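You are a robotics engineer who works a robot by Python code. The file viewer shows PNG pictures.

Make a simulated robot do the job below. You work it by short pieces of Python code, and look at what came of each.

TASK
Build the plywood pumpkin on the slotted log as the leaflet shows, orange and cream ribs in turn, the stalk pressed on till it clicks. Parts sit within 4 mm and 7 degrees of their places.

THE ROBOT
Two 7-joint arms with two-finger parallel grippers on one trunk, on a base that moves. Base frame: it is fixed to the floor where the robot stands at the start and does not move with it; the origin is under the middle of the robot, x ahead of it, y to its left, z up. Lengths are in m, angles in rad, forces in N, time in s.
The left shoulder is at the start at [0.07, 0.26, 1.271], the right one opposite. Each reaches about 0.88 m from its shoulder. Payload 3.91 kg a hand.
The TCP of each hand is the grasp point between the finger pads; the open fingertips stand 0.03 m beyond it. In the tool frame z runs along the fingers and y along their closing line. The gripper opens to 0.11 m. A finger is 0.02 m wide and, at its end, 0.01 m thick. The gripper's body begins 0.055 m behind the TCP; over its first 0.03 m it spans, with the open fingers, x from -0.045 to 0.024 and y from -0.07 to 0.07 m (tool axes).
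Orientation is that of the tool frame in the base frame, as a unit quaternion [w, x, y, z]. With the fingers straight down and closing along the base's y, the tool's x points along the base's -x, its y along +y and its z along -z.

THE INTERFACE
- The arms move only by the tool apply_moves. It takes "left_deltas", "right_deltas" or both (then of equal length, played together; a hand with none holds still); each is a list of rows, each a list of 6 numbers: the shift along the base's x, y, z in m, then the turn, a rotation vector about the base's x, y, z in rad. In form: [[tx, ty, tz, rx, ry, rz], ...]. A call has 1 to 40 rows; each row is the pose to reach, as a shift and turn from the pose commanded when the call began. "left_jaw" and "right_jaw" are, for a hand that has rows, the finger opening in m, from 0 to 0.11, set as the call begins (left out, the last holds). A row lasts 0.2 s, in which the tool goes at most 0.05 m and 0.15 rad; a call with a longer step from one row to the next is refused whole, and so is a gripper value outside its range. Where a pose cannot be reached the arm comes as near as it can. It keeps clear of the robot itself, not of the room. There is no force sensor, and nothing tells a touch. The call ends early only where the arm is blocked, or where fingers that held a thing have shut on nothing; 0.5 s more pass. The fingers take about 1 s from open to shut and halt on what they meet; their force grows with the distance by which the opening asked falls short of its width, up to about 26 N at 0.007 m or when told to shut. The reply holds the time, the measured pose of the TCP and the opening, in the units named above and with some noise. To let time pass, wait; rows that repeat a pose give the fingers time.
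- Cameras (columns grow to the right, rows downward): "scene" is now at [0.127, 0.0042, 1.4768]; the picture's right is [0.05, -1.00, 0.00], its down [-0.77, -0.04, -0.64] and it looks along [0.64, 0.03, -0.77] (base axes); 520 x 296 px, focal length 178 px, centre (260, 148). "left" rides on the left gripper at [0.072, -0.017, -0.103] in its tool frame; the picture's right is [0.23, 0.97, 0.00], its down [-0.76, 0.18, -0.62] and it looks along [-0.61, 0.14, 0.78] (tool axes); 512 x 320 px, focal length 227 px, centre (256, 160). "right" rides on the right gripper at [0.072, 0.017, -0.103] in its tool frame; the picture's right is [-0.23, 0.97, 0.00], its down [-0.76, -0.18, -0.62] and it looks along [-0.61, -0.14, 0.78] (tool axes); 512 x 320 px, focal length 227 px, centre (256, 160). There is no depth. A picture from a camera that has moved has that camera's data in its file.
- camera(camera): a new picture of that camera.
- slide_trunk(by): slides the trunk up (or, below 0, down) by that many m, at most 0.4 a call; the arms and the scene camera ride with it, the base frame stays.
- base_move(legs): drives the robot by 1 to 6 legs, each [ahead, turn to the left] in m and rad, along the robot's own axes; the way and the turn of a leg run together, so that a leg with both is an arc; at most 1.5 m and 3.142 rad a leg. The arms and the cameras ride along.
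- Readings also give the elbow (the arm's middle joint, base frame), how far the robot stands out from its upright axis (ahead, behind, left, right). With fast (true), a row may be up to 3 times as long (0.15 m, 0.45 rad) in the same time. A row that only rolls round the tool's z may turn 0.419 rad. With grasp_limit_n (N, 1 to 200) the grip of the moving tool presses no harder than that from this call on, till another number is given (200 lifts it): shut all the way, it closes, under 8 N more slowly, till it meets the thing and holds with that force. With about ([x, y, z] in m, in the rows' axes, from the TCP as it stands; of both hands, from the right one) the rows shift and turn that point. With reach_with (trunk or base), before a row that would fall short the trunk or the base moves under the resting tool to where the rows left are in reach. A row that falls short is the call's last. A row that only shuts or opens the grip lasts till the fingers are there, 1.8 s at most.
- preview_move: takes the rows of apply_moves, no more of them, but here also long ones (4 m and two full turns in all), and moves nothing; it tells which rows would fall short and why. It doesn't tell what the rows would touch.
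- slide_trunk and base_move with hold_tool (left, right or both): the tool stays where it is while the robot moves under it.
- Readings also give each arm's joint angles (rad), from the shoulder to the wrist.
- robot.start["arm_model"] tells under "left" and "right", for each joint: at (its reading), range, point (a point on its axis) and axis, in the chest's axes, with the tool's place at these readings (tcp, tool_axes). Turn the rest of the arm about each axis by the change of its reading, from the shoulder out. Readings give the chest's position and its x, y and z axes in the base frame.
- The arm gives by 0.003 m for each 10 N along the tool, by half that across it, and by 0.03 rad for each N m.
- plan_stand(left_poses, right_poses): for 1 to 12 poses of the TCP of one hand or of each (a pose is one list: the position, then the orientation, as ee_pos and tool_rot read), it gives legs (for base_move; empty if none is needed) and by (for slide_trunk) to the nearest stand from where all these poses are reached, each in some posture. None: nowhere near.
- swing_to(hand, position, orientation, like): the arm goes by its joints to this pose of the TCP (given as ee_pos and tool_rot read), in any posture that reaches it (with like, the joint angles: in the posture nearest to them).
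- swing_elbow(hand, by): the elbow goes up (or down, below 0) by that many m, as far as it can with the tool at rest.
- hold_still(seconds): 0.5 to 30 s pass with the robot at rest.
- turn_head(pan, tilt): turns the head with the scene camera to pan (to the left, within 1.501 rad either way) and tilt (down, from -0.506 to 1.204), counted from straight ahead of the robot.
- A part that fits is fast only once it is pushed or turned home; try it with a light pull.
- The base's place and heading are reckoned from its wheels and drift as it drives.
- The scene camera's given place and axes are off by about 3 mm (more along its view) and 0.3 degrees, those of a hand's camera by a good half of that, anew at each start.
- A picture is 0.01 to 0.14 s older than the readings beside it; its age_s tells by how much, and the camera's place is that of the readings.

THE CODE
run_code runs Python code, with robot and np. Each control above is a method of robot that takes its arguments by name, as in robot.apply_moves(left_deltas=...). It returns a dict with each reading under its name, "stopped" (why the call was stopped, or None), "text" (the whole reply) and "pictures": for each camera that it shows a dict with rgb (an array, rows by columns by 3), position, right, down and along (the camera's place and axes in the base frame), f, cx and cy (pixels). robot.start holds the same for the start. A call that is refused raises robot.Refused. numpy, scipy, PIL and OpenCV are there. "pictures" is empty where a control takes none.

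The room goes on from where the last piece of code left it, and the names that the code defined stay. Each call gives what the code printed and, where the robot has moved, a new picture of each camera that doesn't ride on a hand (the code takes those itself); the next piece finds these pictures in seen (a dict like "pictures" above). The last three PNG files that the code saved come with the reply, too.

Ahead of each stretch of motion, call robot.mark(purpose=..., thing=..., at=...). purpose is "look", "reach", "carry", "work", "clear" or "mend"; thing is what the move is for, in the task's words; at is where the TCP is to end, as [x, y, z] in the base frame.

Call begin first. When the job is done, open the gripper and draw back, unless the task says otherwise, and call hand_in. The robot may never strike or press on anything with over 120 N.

Request:
begin()

```text
The code runs in /workdir/runs/start0.
clock: 0.0
left_ee_pos: [0.5589, 0.2972, 1.0989]
left_tool_rot: [0.0, 0.0, 1.0, 0.0]
left_gripper_width: 0.11
left_joint angles: [1.939, 0.606, -1.888, 1.604, -1.459, 0.297, 2.538]
left_elbow: [0.3797, 0.4488, 1.3799]
right_ee_pos: [0.3466, -0.1716, 1.1639]
right_tool_rot: [0.001, 0.0, 1.0, 0.0]
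right_gripper_width: 0.1098
right_joint angles: [2.061, 0.499, -1.473, 2.471, -1.417, 0.522, -2.677]
right_elbow: [0.3751, -0.4118, 1.437]
trunk travel left (down, up): [-0.781, 0.159]
robot x, y, heading: [-0.0022, 0.0014, -0.002]
stands out: [0.613, 0.284, 0.53, 0.483]
chest position: [-0.0002, 0.0003, 1.271]
chest axes: [[1.0, 0.0, -0.0002], [0.0, 1.0, 0.0], [0.0002, 0.0, 1.0]]
head pan, tilt: [0.054, 0.876]
at 0 s; pictures: scene
```

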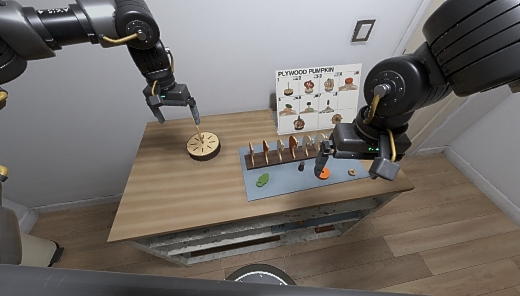

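```python
from PIL import Image
import json
print(robot.start.keys())
print(robot.start['arm_model'])
def save(p,name,s=2,crop=None):
    im=Image.fromarray(p['rgb'])
    if crop: im=im.crop(crop)
    im=im.resize((int(im.width*s),int(im.height*s)),Image.LANCZOS); im.save(name)
P={}
for c in ['scene','left','right']:
    r=robot.camera(camera=c); P[c]=r['pictures'][c]
    print({k:v for k,v in P[c].items() if k!='rgb'})
    save(P[c],c+'.png',3)
```

```text
dict_keys(['stopped', 'text', 'clock', 'left_ee_pos', 'left_tool_rot', 'left_gripper_width', 'left_joint angles', 'left_elbow', 'right_ee_pos', 'right_tool_rot', 'right_gripper_width', 'right_joint angles', 'right_elbow', 'trunk travel left (down, up)', 'robot x, y, heading', 'stands out', 'chest position', 'chest axes', 'head pan, tilt', 'pictures', 'arm_model'])
{'left': {'at': [1.93941, 0.6058, -1.88792, 1.60396, -1.45997, 0.2974, 2.53736], 'range': [[-1.15192, 2.96706], [-0.40143, 2.56563], [-2.56563, 2.56563], [0.03491, 2.51327], [-1.46608, 1.46608], [-2.00713, 2.00713], [-3.00197, 3.00197]], 'point': [[0.0698, 0.1877, 0.0001], [0.0698, 0.2601, 0.0001], [0.1568, 0.3247, 0.0337], [0.3791, 0.4513, 0.1093], [0.5407, 0.2826, 0.0938], [0.5594, 0.2955, 0.0197], [0.5594, 0.2955, -0.0353]], 'axis': [[0.0, -1.0, 0.0], [-0.3605, 0.0, 0.9328], [-0.7668, -0.5694, -0.2964], [0.1769, 0.2564, -0.9503], [-0.7868, -0.5432, -0.293], [-0.5681, 0.823, -0.0002], [-0.0002, 0.0001, 1.0]], 'slides': [False, False, False, False, False, False, False], 'tcp': [0.5594, 0.2955, -0.1703], 'tool_axes': [[-1.0, 0.0001, -0.0002], [0.0001, 1.0, -0.0001], [0.0002, -0.0001, -1.0]]}, 'right': {'at': [2.06054, 0.49951, -1.47288, 2.47208, -1.41756, 0.5215, -2.67699], 'range': [[-1.15192, 2.96706], [-0.40143, 2.56563], [-2.56563, 2.56563], [0.03491, 2.51327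], [-1.46608, 1.46608], [-2.00713, 2.00713], [-3.00197, 3.00197]], 'point': [[0.0698, -0.1878, 0.0001], [0.0698, -0.2602, 0.0001], [0.1577, -0.3146, 0.047], [0.3745, -0.4144, 0.166], [0.3115, -0.1894, 0.1511], [0.3461, -0.1719, 0.0839], [0.3462, -0.1718, 0.0289]], 'axis': [[0.0, -1.0, 0.0], [0.4705, 0.0, -0.8824], [0.7746, -0.479, 0.413], [-0.5096, -0.0859, 0.8561], [0.7745, 0.3877, 0.4999], [-0.4482, 0.8939, 0.0011], [0.0013, 0.0019, -1.0]], 'slides': [False, False, False, False, False, False, False], 'tcp': [0.3464, -0.1716, -0.1061], 'tool_axes': [[-1.0, -0.0001, -0.0013], [-0.0001, 1.0, 0.0019], [0.0013, 0.0019, -1.0]]}}
{'position': array([0.127 , 0.0042, 1.4768]), 'right': array([ 0.0545, -0.9985,  0.    ]), 'down': array([-0.767 , -0.0419, -0.6403]), 'along': array([ 0.6393,  0.0349, -0.7681]), 'f': 178.4, 'cx': 260.0, 'cy': 148.0, 'age_s': 0.069}
{'position': array([0.486 , 0.2782, 1.2034]), 'right': array([-0.2271,  0.9739,  0.    ]), 'down': array([0.7617, 0.1778, 0.623 ]), 'along': array([ 0.6068,  0.1415, -0.7822]), 'f': 226.6, 'cx': 256.0, 'cy': 160.0, 'age_s': 0.086}
{'position': array([ 0.2746, -0.154 ,  1.2665]), 'right': array([0.2275, 0.9738, 0.0031]), 'down': array([ 0.7608, -0.1797,  0.6236]), 'along': array([ 0.6078, -0.1395, -0.7817]), 'f': 226.6, 'cx': 256.0, 'cy': 160.0, 'age_s': 0.094}
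at 0 s; pictures: scene.png, left.png, right.png
```

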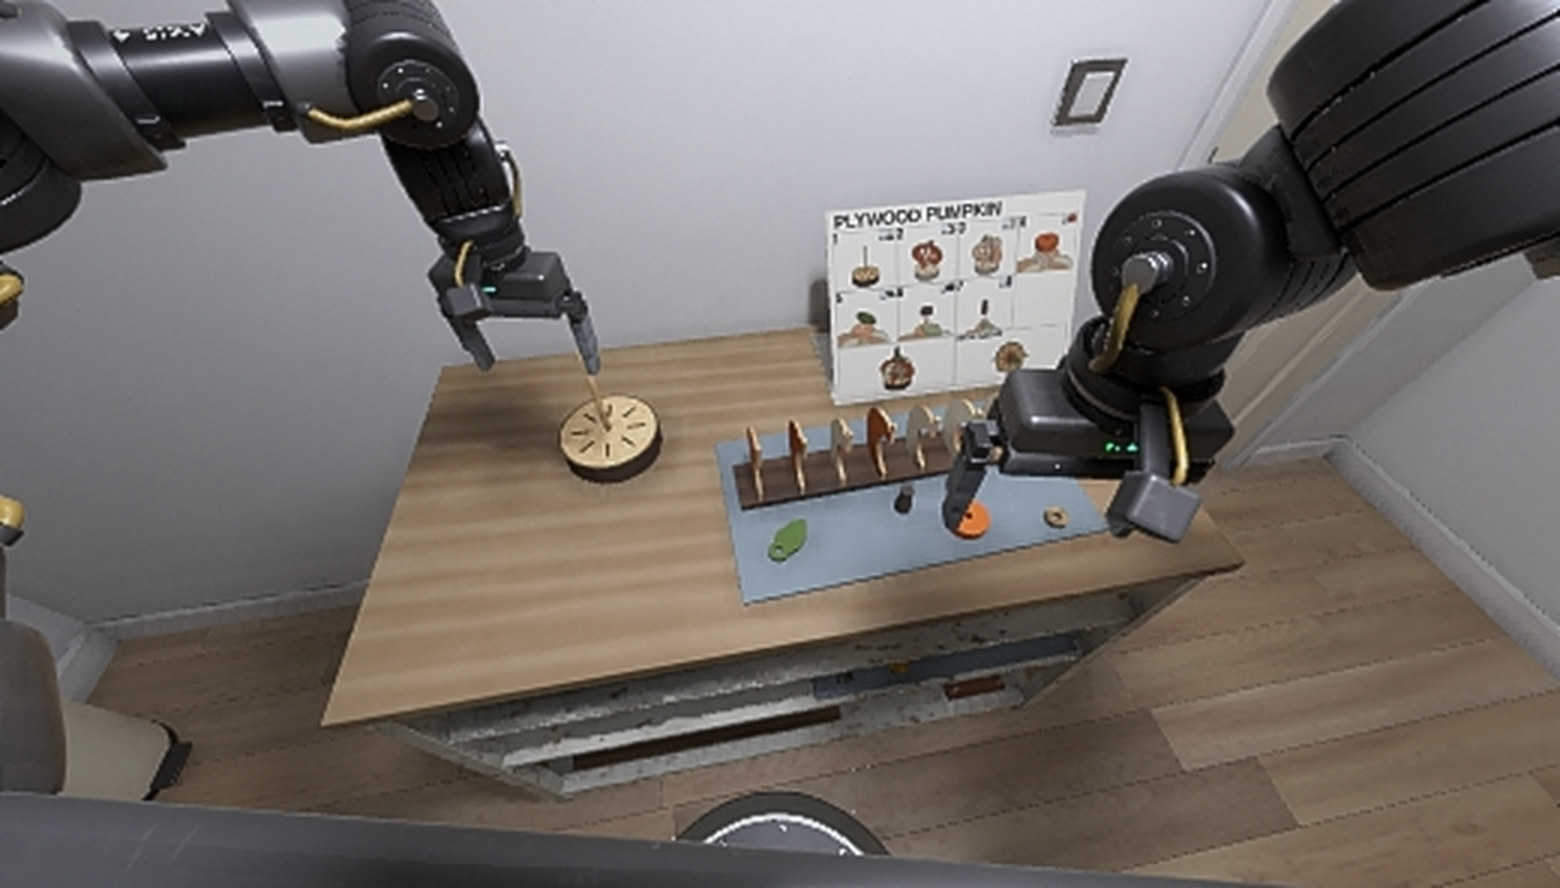

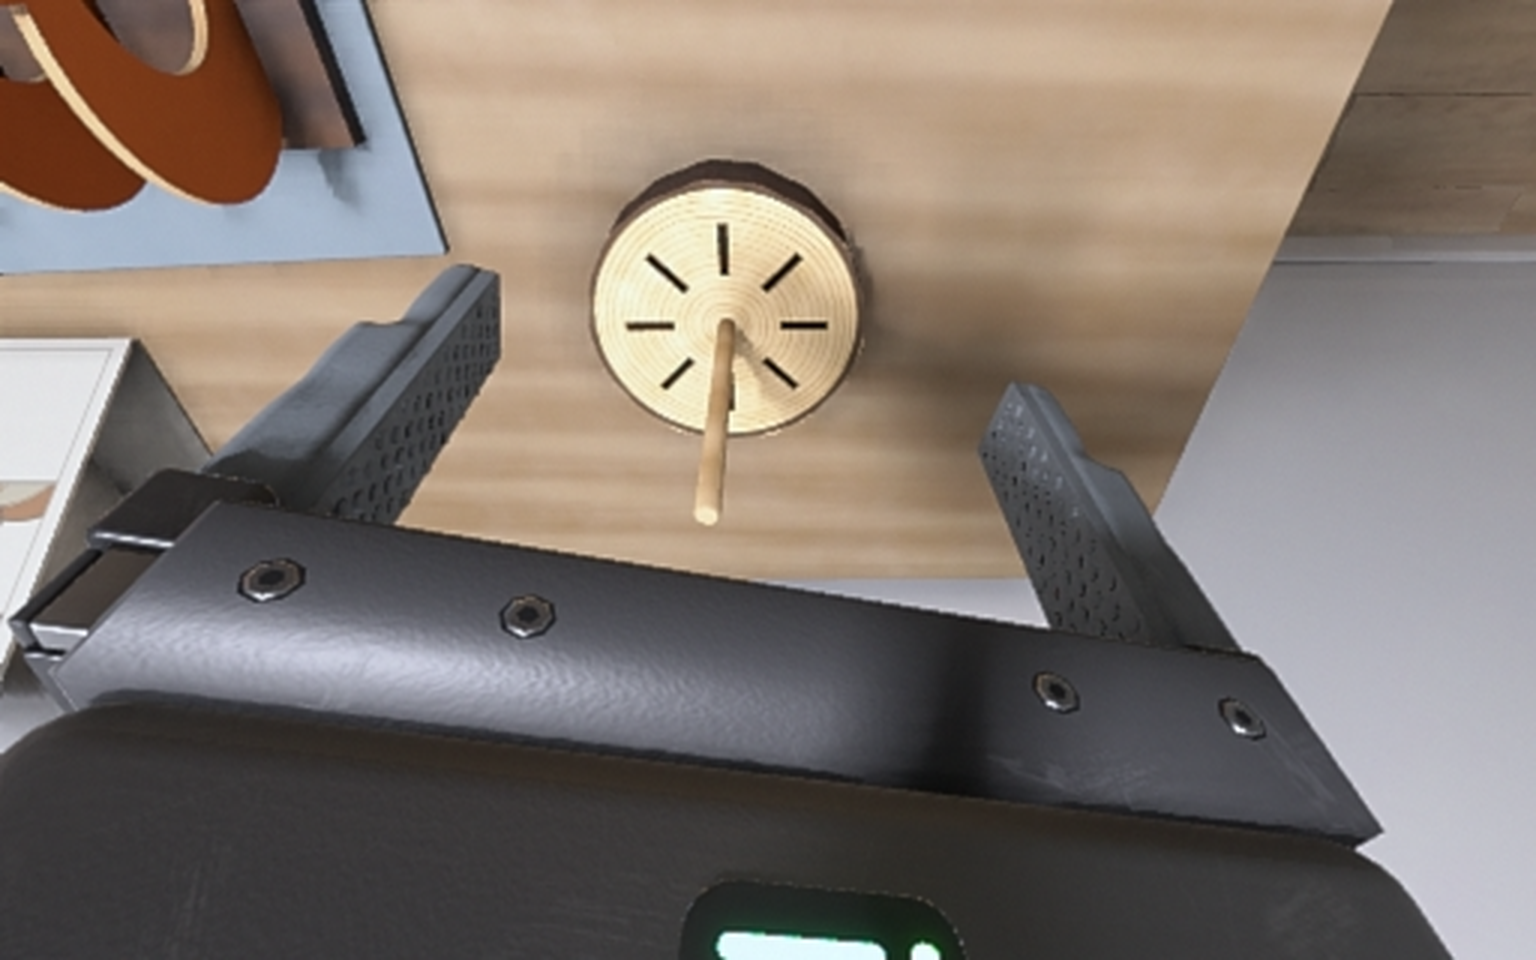

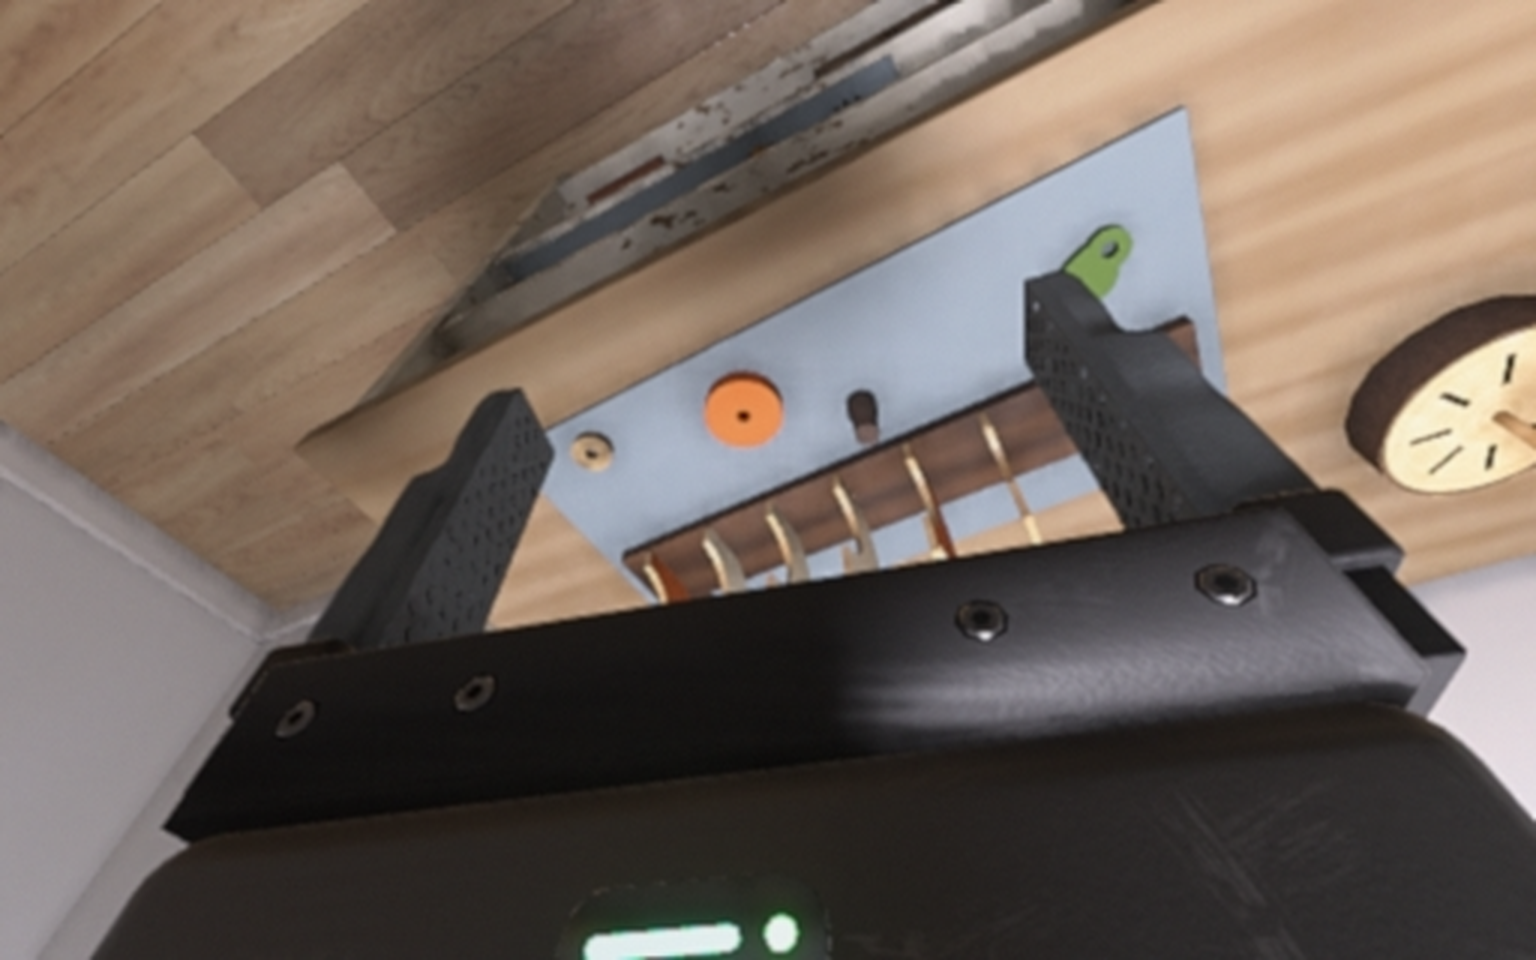

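```python
def cam(c,n=1):
    ps=[robot.camera(camera=c)['pictures'][c] for i in range(n)]
    p=dict(ps[-1]); p['rgb']=np.clip(np.mean([q['rgb'].astype(float) for q in ps],0)+.5,0,255).astype(np.uint8)
    for k in ['position','right','down','along']: p[k]=np.mean([q[k] for q in ps],0)
    return p
S0=cam('scene',10)
save(S0,'a.png',12,(270,58,370,140))
save(S0,'b.png',8,(230,120,400,210))
save(S0,'c.png',12,(175,105,235,170))
```

```text
at 0 s; pictures: a.png, b.png, c.png
```

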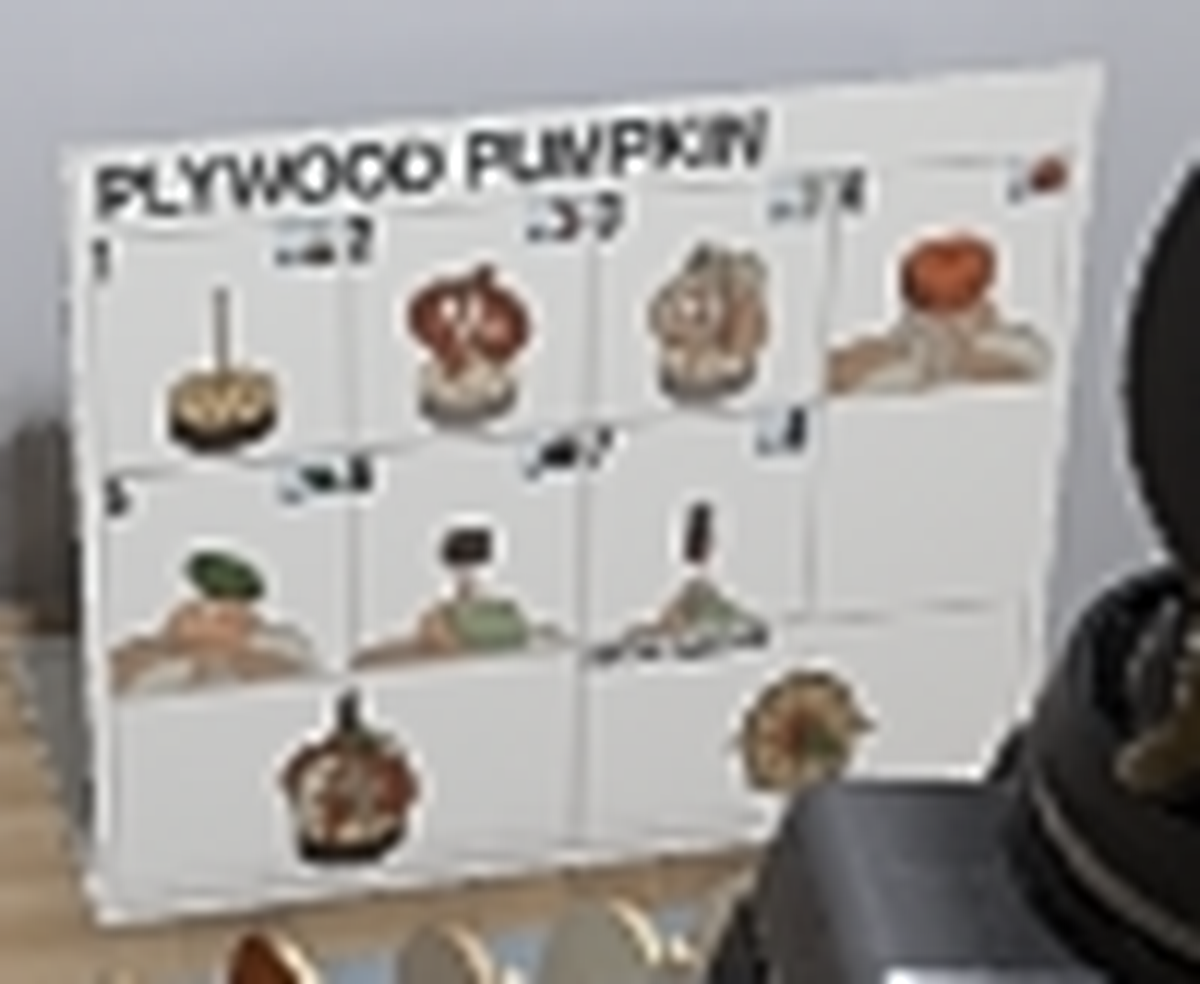

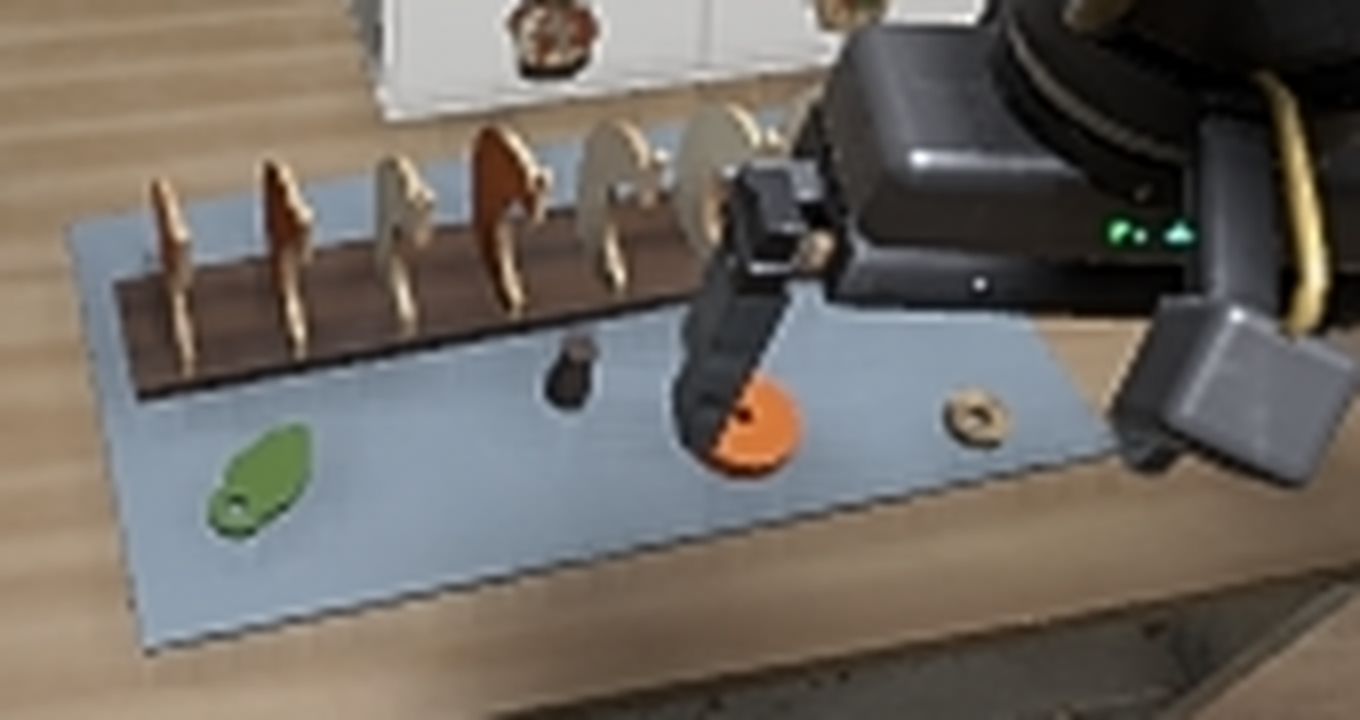

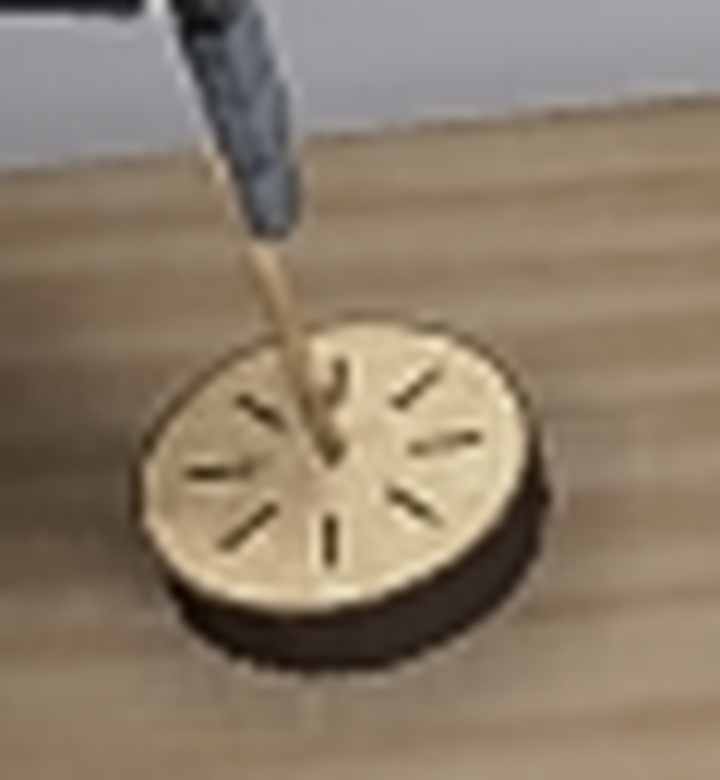

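```python
import cv2
from scipy.spatial.transform import Rotation as Rot
from scipy.optimize import least_squares
np.set_printoptions(precision=4,suppress=True,linewidth=150)
L0=cam('left',8); R0=cam('right',8)
def ray(p,uv):
    d=p['along']+p['right']*(uv[0]-p['cx'])/p['f']+p['down']*(uv[1]-p['cy'])/p['f']
    return np.array(p['position']),d/np.linalg.norm(d)
def proj(p,X):
    d=np.asarray(X)-p['position']; z=d@p['along']
    return np.stack([p['cx']+p['f']*(d@p['right'])/z,p['cy']+p['f']*(d@p['down'])/z],-1)
def onz(p,uv,z):
    o,d=ray(p,uv); return o+d*(z-o[2])/d[2]
def tri(*obs):
    A=np.zeros((3,3));b=np.zeros(3)
    for p,uv in obs:
        o,d=ray(p,uv);M=np.eye(3)-np.outer(d,d);A+=M;b+=M@o
    X=np.linalg.solve(A,b)
    return X,[np.round(proj(p,X)-np.array(uv),1) for p,uv in obs]
t=lambda u,v:(u/3,v/3)
print('log c',tri((L0,t(727,325)),(S0,(175+333/12,105+462/12)),(R0,t(1500,417))))
print('mat corner far-left',tri((L0,t(447,252)),(S0,(230+68/8,120+226/8))))
print('mat corner near-left',tri((R0,t(1184,105)),(S0,(230+146/8,120+652/8))))
print('cap',tri((R0,t(743,415)),(S0,(230+742/8,120+415/8))))
print('ring',tri((R0,t(591,454)),(S0,(230+978/8,120+415/8))))
print('leaf hole',tri((R0,t(1110,248)),(S0,(230+235/8,120+506/8))))
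print('stalk top',tri((R0,t(867,433)),(S0,(230+580/8,120+347/8))))
print('rack corner far-left',tri((L0,t(355,148)),(S0,(230+114/8,120+284/8))))
print('rack corner near-left',tri((R0,t(1192,320)),(S0,(230+137/8,120+392/8))))
print('table corner',tri((R0,t(297,445)),(S0,t(1243,565))))
save(L0,'a.png',10,(185,45,300,185))
save(R0,'b.png',6,(170,60,420,215))
save(L0,'c.png',8,(0,0,160,110))
```

```text
log c (array([0.6516, 0.2943, 0.8621]), [array([0.2, 0.4]), array([ 0.3, -0.1]), array([ 0.6, -0.5])])
mat corner far-left (array([0.6596, 0.1351, 0.8283]), [array([-0.,  0.]), array([-0.,  0.])])
mat corner near-left (array([0.4029, 0.0641, 0.8249]), [array([-0.1, -0.2]), array([-0. , -0.1])])
cap (array([ 0.5356, -0.2324,  0.8493]), [array([-0., -0.]), array([ 0., -0.])])
ring (array([ 0.5425, -0.3536,  0.8497]), [array([-0.1, -0.2]), array([-0. , -0.1])])
leaf hole (array([0.4769, 0.0257, 0.8335]), [array([0.1, 0.3]), array([0. , 0.1])])
stalk top (array([ 0.5555, -0.147 ,  0.874 ]), [array([0.1, 0.3]), array([-0. ,  0.2])])
rack corner far-left (array([0.6089, 0.1005, 0.8423]), [array([ 0.5, -0.6]), array([ 0.1, -0.2])])
rack corner near-left (array([0.5381, 0.0812, 0.8397]), [array([0.1, 0.3]), array([-0. ,  0.1])])
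table corner (array([ 0.5309, -0.6559,  0.7579]), [array([-0.,  0.]), array([-0.,  0.])])
at 0 s; pictures: a.png, b.png, c.png
```

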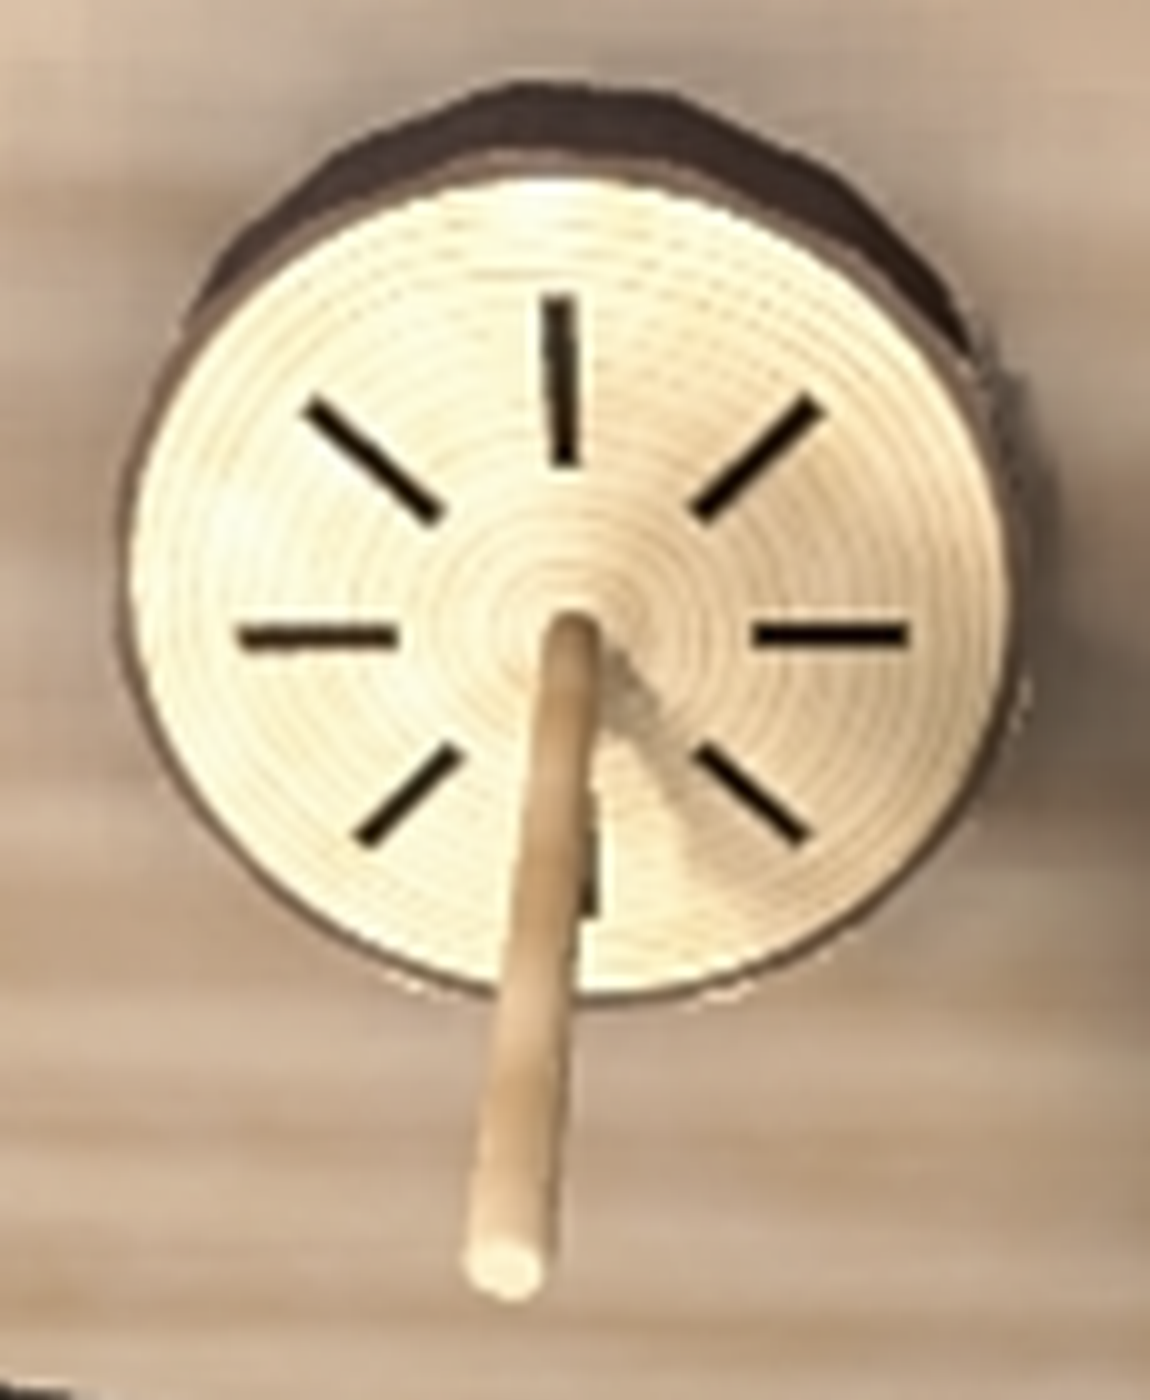

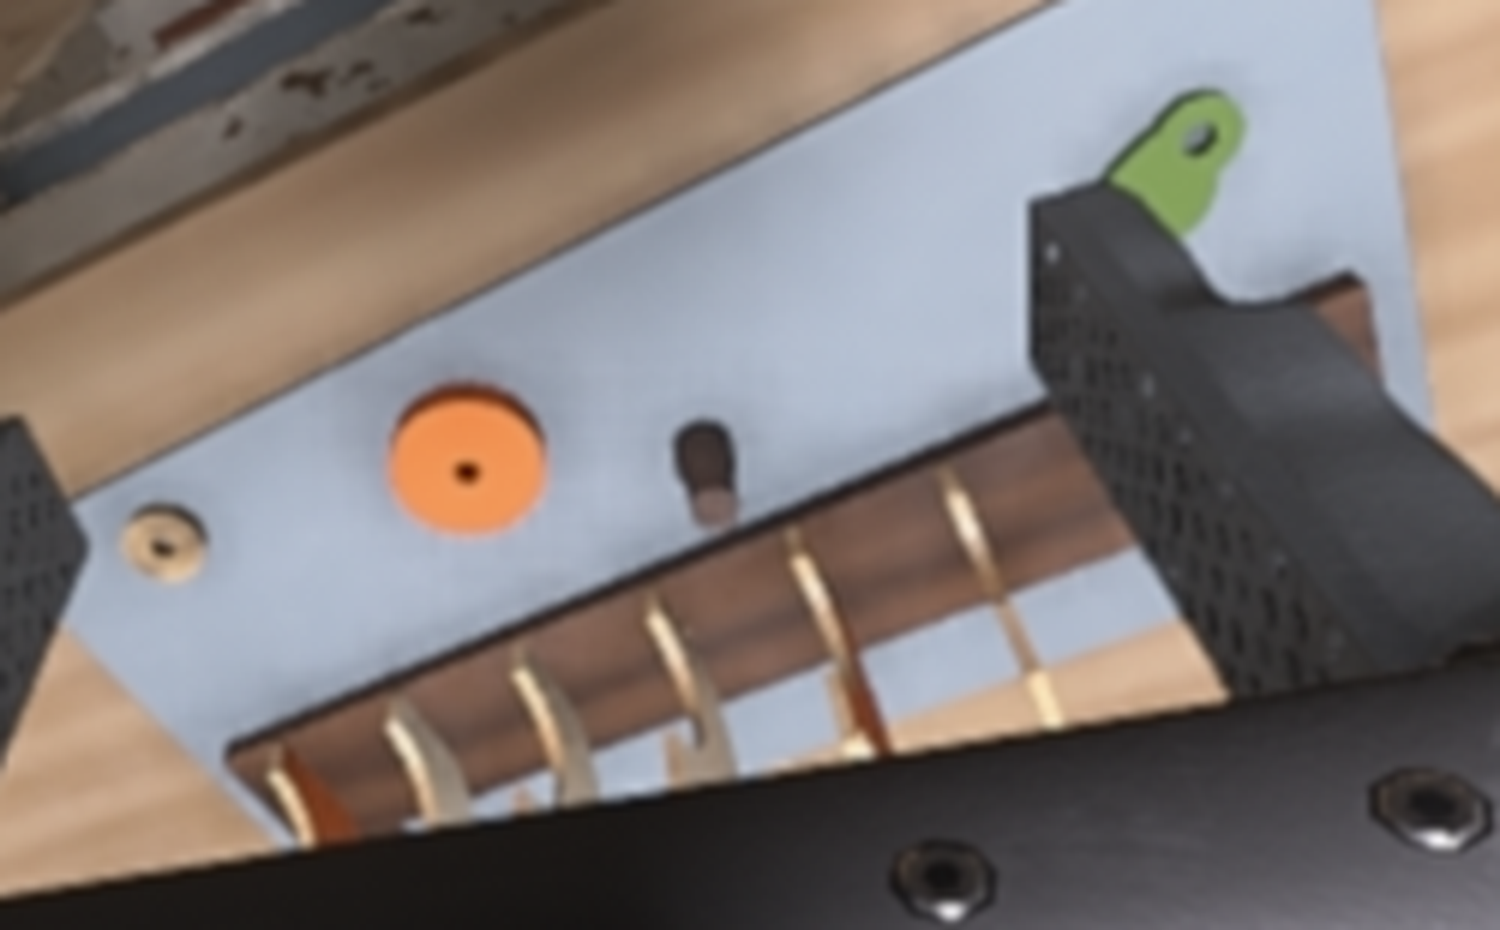

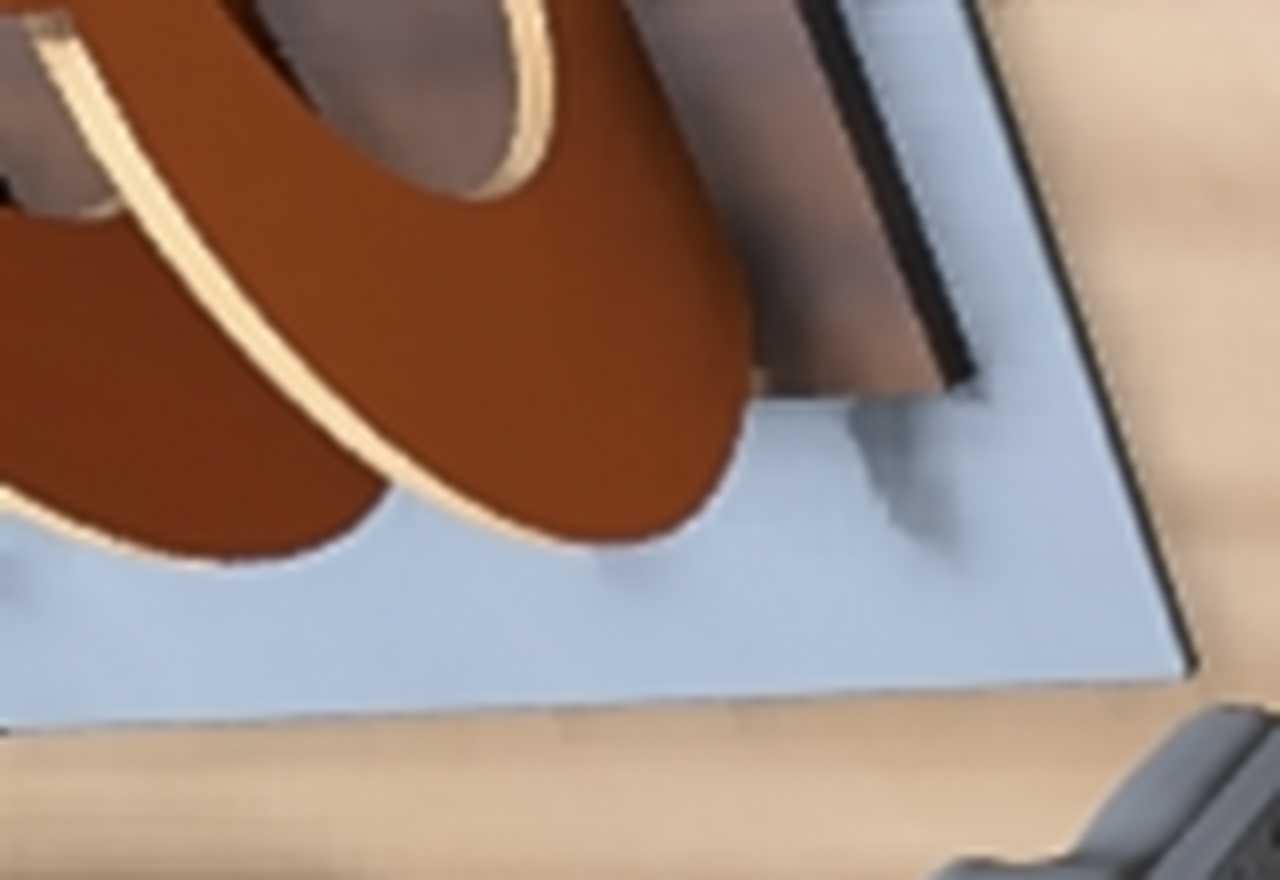

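```python
def rect(p,O,eu,ev,ur,vr,res=0.0005):
    us=np.arange(ur[0],ur[1],res*np.sign(ur[1]-ur[0])); vs=np.arange(vr[0],vr[1],res*np.sign(vr[1]-vr[0]))
    U,V=np.meshgrid(us,vs); X=np.asarray(O)+U[...,None]*np.asarray(eu)+V[...,None]*np.asarray(ev)
    uv=proj(p,X)-0.5
    return cv2.remap(p['rgb'],uv[...,0].astype(np.float32),uv[...,1].astype(np.float32),cv2.INTER_CUBIC)
f=lambda x,y:(185+x/10,45+y/10)
sl=[((558,295),(565,467)),((817,402),(697,517)),((908,634),(752,634)),((805,840),(700,750)),((360,843),(458,750)),((238,638),(397,636)),((310,403),(438,518))]
pts=np.array([[onz(L0,f(*a),0.862),onz(L0,f(*b),0.862)] for a,b in sl])
C=(pts[1]+pts[4]+pts[2]+pts[5]+pts[3]+pts[6]).mean(0)/6; print(C)
for a,b in pts: print(np.linalg.norm(a-C),np.linalg.norm(b-C),np.degrees(np.arctan2(*(a-C)[1::-1])))
o,d=ray(L0,f(505,1270)); s=((C-o)[:2]@d[:2])/(d[:2]@d[:2]); print('dowel top',o+s*d, 'dia',7.8/226.6*s)
for uv in [t(323,724),t(1243,565),t(443,367),t(810,327)]: print('table',onz(S0,uv,0.825))
for uv in [t(567,798),t(1020,707),t(780,792)]: print('floor',onz(S0,uv,0.0),onz(S0,uv,0.25))
for uv in [t(835,404),t(1000,387)]: print('leaflet',onz(S0,uv,0.825))
th=np.radians(15.5); eu=np.array([np.cos(th),np.sin(th),0]); ev=np.array([-np.sin(th),np.cos(th),0]); ez=np.array([0,0,1.])
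for uv in [(186,375),(299,358),(407,335),(515,316),(618,293)]: X=onz(S0,(230+uv[0]/8,120+uv[1]/8),0.841); print('rib foot S',X,X@eu,X@ev)
for uv in [(945,470),(790,530),(650,595),(518,650),(392,698),(275,748)]: X=onz(R0,(170+uv[0]/6,60+uv[1]/6),0.841); print('rib foot R',X,X@eu,X@ev)
print('log',C@eu,C@ev)
for i in range(5):
    r=robot.camera(camera='left'); print(r.keys() if i==0 else '',r.get('left_ee_pos'),r.get('left_tool_rot'),r['pictures']['left']['position'],r['pictures']['left']['along'])
print(r['text'])
```

```text
[0.6516 0.2939 0.862 ]
0.054778321399204806 0.02851663493531226 -166.60881910800742
0.05467113388440439 0.02871537486447986 148.24081884095972
0.05455173518967871 0.02911798937150431 103.59315508656553
0.05448219056145269 0.029228323687077506 58.496254861517976
0.05476894861866985 0.02902217184275532 -31.653464433109914
0.05478378157243917 0.028797569124330447 -76.60012066403897
0.054691086137310746 0.028875467405040624 -121.73906515687183
dowel top [0.6516 0.2938 1.0176] dia 0.008584851726520739
table [0.2402 0.5157 0.825 ]
table [ 0.4933 -0.5944  0.825 ]
table [0.8167 0.6499 0.825 ]
table [ 0.9676 -0.0082  0.825 ]
floor [0.2637 0.5056 0.    ] [0.2405 0.4207 0.25  ]
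floor [ 0.5182 -0.587   0.    ] [ 0.452  -0.4869  0.25  ]
floor [0.3023 0.0137 0.    ] [0.2726 0.0121 0.25  ]
leaflet [ 0.7625 -0.0542  0.825 ]
leaflet [ 0.8193 -0.3414  0.825 ]
rib foot S [0.55   0.0561 0.841 ] 0.5449905337125899 -0.0929085398658239
rib foot S [ 0.5642 -0.0037  0.841 ] 0.5427061293576273 -0.15436196654181109
rib foot S [ 0.5826 -0.062   0.841 ] 0.5447869556721436 -0.21545126139046503
rib foot S [ 0.5986 -0.1216  0.841 ] 0.5443302538137584 -0.2771889589238848
rib foot S [ 0.6177 -0.1801  0.841 ] 0.5470785570249953 -0.3385821999229937
rib foot R [ 0.5819 -0.0604  0.841 ] 0.5445746273352563 -0.2136549915734249
rib foot R [ 0.5961 -0.1195  0.841 ] 0.542521107050261 -0.2744276298734935
rib foot R [ 0.6153 -0.1773  0.841 ] 0.5455067300027754 -0.3352453254521159
rib foot R [ 0.6313 -0.2351  0.841 ] 0.5455237538189512 -0.3952932219031609
rib foot R [ 0.6452 -0.2933  0.841 ] 0.5433300217267915 -0.45503464817987416
rib foot R [ 0.6619 -0.3516  0.841 ] 0.5439106263174948 -0.515664666398633
log 0.7064455390982006 0.10911470832502373
dict_keys(['stopped', 'text', 'taken', 'pictures']) None None [0.486  0.2782 1.2034] [ 0.6068  0.1415 -0.7822]
 None None [0.486  0.2782 1.2034] [ 0.6068  0.1415 -0.7822]
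 None None [0.486  0.2782 1.2034] [ 0.6068  0.1415 -0.7822]
 None None [0.486  0.2782 1.2034] [ 0.6068  0.1415 -0.7822]
 None None [0.486  0.2782 1.2034] [ 0.6068  0.1415 -0.7822]
taken
at 0 s; pictures: none, as the robot has not moved
```

```python
def grid(im,ur,vr,res,step=0.01,col=(0,255,255)):
    im=np.ascontiguousarray(im.copy()); ov=im.copy()
    for a,(r0,r1) in enumerate([ur,vr]):
        for g in np.arange(np.ceil(min(r0,r1)/step),np.floor(max(r0,r1)/step)+1)*step:
            k=int(round(abs(g-r0)/res))
            if a==0: cv2.line(ov,(k,0),(k,im.shape[0]),col,1); 
            else: cv2.line(ov,(0,k),(im.shape[1],k),col,1)
    im=cv2.addWeighted(im,0.75,ov,0.25,0)
    for a,(r0,r1) in enumerate([ur,vr]):
        for g in np.arange(np.ceil(min(r0,r1)/step),np.floor(max(r0,r1)/step)+1)*step:
            k=int(round(abs(g-r0)/res))
            cv2.putText(im,'%d'%round(g*1000),(k+1,12) if a==0 else (1,k-2),cv2.FONT_HERSHEY_SIMPLEX,0.38,(0,0,255),1)
    return im
def rg(p,O,a,b,ur,vr,res=0.00025,step=0.01): return grid(rect(p,O,a,b,ur,vr,res),ur,vr,res,step)
ims=[rg(L0,-0.091*ev,eu,ez,(0.51,0.65),(1.0,0.82)),rg(S0,-0.335*ev,eu,ez,(0.51,0.65),(1.0,0.82))]
Image.fromarray(np.hstack(ims)).save('a.png')
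AM=robot.start['arm_model']
def fk(h,q,full=False):
    m=AM[h]; R=np.eye(3); T=np.zeros(3); pts=[]; axs=[]
    for i in range(7):
        a=np.array(m['axis'][i]); a=a/np.linalg.norm(a); p=np.array(m['point'][i])
        pts.append(R@p+T); axs.append(R@a)
        Ri=Rot.from_rotvec(a*(q[i]-m['at'][i])).as_matrix()
        T=R@(p-Ri@p)+T; R=R@Ri
    out=(R@np.array(m['tcp'])+T, R@np.array(m['tool_axes']).T)
    return out+(np.array(pts),np.array(axs)) if full else out
def ik(h,p,R,q0,reg=0.002):
    rngs=np.array(AM[h]['range']); lo=rngs[:,0]+0.02; hi=rngs[:,1]-0.02; q0=np.clip(q0,lo+1e-3,hi-1e-3)
    def res(q):
        a,b=fk(h,q); return np.r_[a-p,0.3*Rot.from_matrix(b@R.T).as_rotvec(),reg*(q-q0)]
    def jac(q):
        a,b,pts,axs=fk(h,q,True); return np.vstack([np.cross(axs,a-pts).T,0.3*axs.T,reg*np.eye(7)])
    s=least_squares(res,q0,jac=jac,bounds=(lo,hi),max_nfev=80); return s.x,np.linalg.norm(s.fun[:6])
def Rdown(phi):
    # fingers down, tool x (camera side) points along heading phi (deg)
    a=np.radians(phi); x=np.array([np.cos(a),np.sin(a),0]); z=np.array([0,0,-1.]); return np.c_[x,np.cross(z,x),z]
def Rz(d): return Rot.from_euler('z',d,degrees=True).as_matrix()
def er(d): return np.array([np.cos(np.radians(d)),np.sin(np.radians(d)),0])
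tg={'rib0':0.575*eu-0.093*ev+0.97*ez,'rib7':0.575*eu-0.516*ev+0.97*ez,'far':C+0.042*er(58)+0.12*ez,'farhi':C+0.042*er(58)+0.27*ez,'dowel':C+0.22*ez,'leaf':np.array([0.5,0.01,0.86]),'ring':np.array([0.543,-0.354,0.86]),'cap':np.array([0.536,-0.232,0.86])}
q0=np.array(AM['right']['at']); q0[6]=0
for hd,bx in [(35,(0.04,0.015)),(45,(0.04,0.02)),(55,(0.04,0.025)),(65,(0.035,0.03))]:
  for cz in [1.17,1.271,1.37]:
    o=[]
    for k,X in tg.items():
        q,e=ik('right',Rz(-hd)@(X-np.array([bx[0],bx[1],cz])),Rz(-hd)@Rdown(15),q0); o.append('%s %.0f e%.2f w%.2f'%(k,e*1000,q[3],q[4]))
    print(hd,cz,' | '.join(o))
```

```text
35 1.17 rib0 0 e2.05 w-1.45 | rib7 65 e1.44 w-1.45 | far 7 e0.56 w-1.12 | farhi 33 e0.67 w-1.19 | dowel 0 e0.91 w-1.05 | leaf 0 e2.37 w-1.41 | ring 0 e2.16 w-1.45 | cap 0 e2.39 w-1.43
35 1.271 rib0 0 e1.99 w-1.35 | rib7 0 e1.59 w-1.44 | far 5 e0.47 w-1.03 | farhi 12 e0.60 w-1.16 | dowel 0 e0.93 w-1.17 | leaf 0 e2.16 w-1.25 | ring 0 e2.00 w-0.97 | cap 0 e2.19 w-1.02
35 1.37 rib0 0 e1.84 w-1.19 | rib7 0 e1.50 w-1.04 | far 15 e0.38 w-0.92 | farhi 4 e0.52 w-1.08 | dowel 0 e0.89 w-1.10 | leaf 0 e1.91 w-1.01 | ring 0 e1.79 w-0.47 | cap 0 e1.95 w-0.64
45 1.17 rib0 0 e2.25 w-1.45 | rib7 0 e1.68 w-1.45 | far 0 e0.97 w-1.25 | farhi 5 e0.70 w-1.43 | dowel 0 e1.14 w-1.45 | leaf 5 e2.49 w-0.92 | ring 0 e2.14 w-1.45 | cap 0 e2.43 w-1.45
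45 1.271 rib0 0 e2.18 w-1.39 | rib7 0 e1.62 w-1.43 | far 0 e0.95 w-1.15 | farhi 0 e0.95 w-1.25 | dowel 0 e1.24 w-1.37 | leaf 0 e2.31 w-1.23 | ring 0 e1.99 w-0.91 | cap 0 e2.22 w-0.96
45 1.37 rib0 0 e2.02 w-1.19 | rib7 0 e1.54 w-0.99 | far 0 e0.80 w-0.99 | farhi 0 e0.97 w-1.21 | dowel 0 e1.22 w-1.24 | leaf 0 e2.03 w-0.94 | ring 0 e1.79 w-0.22 | cap 0 e1.98 w-0.40
55 1.17 rib0 0 e2.42 w-1.45 | rib7 0 e1.64 w-1.45 | far 0 e1.27 w-1.41 | farhi 0 e1.10 w-1.45 | dowel 0 e1.45 w-1.45 | leaf 36 e2.49 w-1.09 | ring 0 e2.06 w-1.40 | cap 0 e2.41 w-1.45
55 1.271 rib0 0 e2.34 w-1.42 | rib7 0 e1.61 w-1.28 | far 0 e1.26 w-1.26 | farhi 0 e1.24 w-1.45 | dowel 0 e1.51 w-1.45 | leaf 0 e2.42 w-1.14 | ring 0 e1.93 w-0.81 | cap 0 e2.21 w-0.99
55 1.37 rib0 0 e2.16 w-1.15 | rib7 0 e1.53 w-0.84 | far 0 e1.14 w-1.10 | farhi 0 e1.28 w-1.34 | dowel 0 e1.49 w-1.31 | leaf 0 e2.13 w-0.77 | ring 0 e1.69 w-0.76 | cap 0 e1.98 w-0.07
65 1.17 rib0 49 e2.49 w-1.45 | rib7 0 e1.52 w-1.39 | far 0 e1.51 w-1.45 | farhi 0 e1.37 w-1.45 | dowel 0 e1.67 w-1.45 | leaf 44 e2.49 w-0.03 | ring 0 e1.97 w-0.57 | cap 0 e2.31 w-1.08
65 1.271 rib0 1 e2.44 w-1.45 | rib7 0 e1.53 w-1.04 | far 0 e1.48 w-1.33 | farhi 0 e1.49 w-1.45 | dowel 0 e1.72 w-1.45 | leaf 0 e2.46 w-0.93 | ring 0 e1.81 w-0.66 | cap 0 e2.13 w-0.94
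65 1.37 rib0 0 e2.24 w-1.07 | rib7 0 e1.43 w-0.68 | far 0 e1.37 w-1.13 | farhi 0 e1.50 w-1.42 | dowel 0 e1.69 w-1.36 | leaf 0 e2.18 w-0.48 | ring 0 e1.57 w-0.67 | cap 0 e1.90 w0.43
at 0 s; pictures: a.png
```

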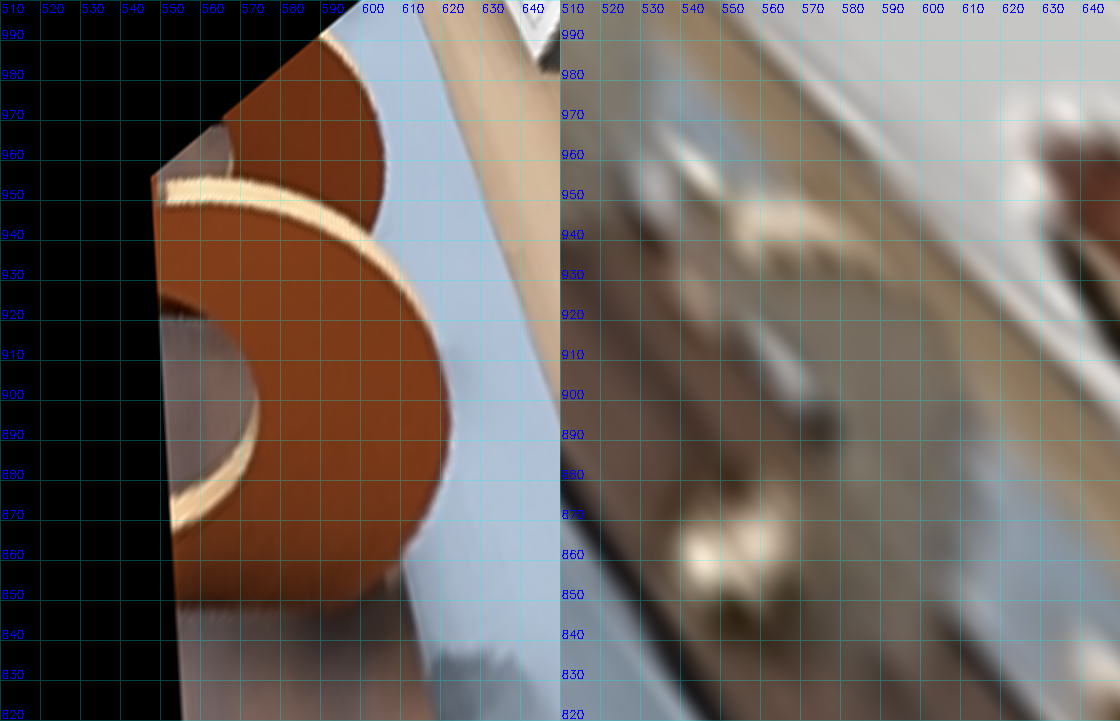

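```python
robot.mark(purpose='reach',thing='ribs and slotted log',at=[0.367,0.195,1.164])
r=robot.base_move(legs=[[0.03,0.95]]); print(r['text'])
robot.mark(purpose='look',thing='ribs and slotted log',at=[0.367,0.195,1.164])
r=robot.turn_head(pan=-0.95,tilt=0.85); print(r['text'])
last=r
for h in ['left','right']:
    p=cam(h); R=Rot.from_quat(np.roll(r[h+'_tool_rot'],-1)).as_matrix()
    print(h,R.T@(p['position']-r[h+'_ee_pos']),R.T@p['right'],R.T@p['down'],R.T@p['along'])
    if h=='right': save(p,'b.png',3)
```

```text
clock: 3.0
left_ee_pos: [0.1015, 0.6427, 1.0982]
left_tool_rot: [0.0, -0.465, 0.885, 0.0]
left_gripper_width: 0.11
left_joint angles: [1.937, 0.606, -1.887, 1.6, -1.461, 0.297, 2.534]
left_elbow: [-0.1316, 0.5807, 1.3804]
right_ee_pos: [0.3641, 0.2017, 1.1633]
right_tool_rot: [0.0, -0.465, 0.885, 0.001]
right_gripper_width: 0.1098
right_joint angles: [2.059, 0.501, -1.471, 2.473, -1.417, 0.522, -2.677]
right_elbow: [0.5806, 0.0844, 1.4391]
trunk travel left (down, up): [-0.781, 0.159]
robot x, y, heading: [0.0266, 0.0121, 0.964]
stands out: [0.614, 0.284, 0.529, 0.484]
chest position: [0.026, 0.0131, 1.27]
chest axes: [[0.5687, 0.8225, -0.0004], [-0.8225, 0.5687, 0.0005], [0.0006, 0.0, 1.0]]
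head pan, tilt: [0.054, 0.876]
clock: 4.7
left_ee_pos: [0.101, 0.6418, 1.0992]
left_tool_rot: [0.0, -0.465, 0.885, 0.0]
left_gripper_width: 0.11
left_joint angles: [1.937, 0.607, -1.887, 1.604, -1.461, 0.297, 2.534]
left_elbow: [-0.1297, 0.5827, 1.3778]
right_ee_pos: [0.3636, 0.2018, 1.1635]
right_tool_rot: [0.0, -0.465, 0.886, 0.001]
right_gripper_width: 0.1098
right_joint angles: [2.059, 0.501, -1.473, 2.473, -1.419, 0.522, -2.677]
right_elbow: [0.5798, 0.0865, 1.4329]
trunk travel left (down, up): [-0.781, 0.159]
robot x, y, heading: [0.0266, 0.0121, 0.964]
stands out: [0.613, 0.284, 0.531, 0.483]
chest position: [0.0264, 0.014, 1.27]
chest axes: [[0.5695, 0.822, -0.0002], [-0.822, 0.5695, 0.0], [0.0001, 0.0002, 1.0]]
head pan, tilt: [-0.951, 0.848]
left [ 0.0724 -0.0151 -0.1026] [ 0.2232  0.9747 -0.0005] [-0.7621  0.1742 -0.6236] [-0.6078  0.1396  0.7817]
right [ 0.0739  0.0163 -0.1037] [-0.2284  0.9736  0.0005] [-0.7616 -0.1782 -0.623 ] [-0.6066 -0.1427  0.7822]
at 5 s; pictures: scene, b.png
```

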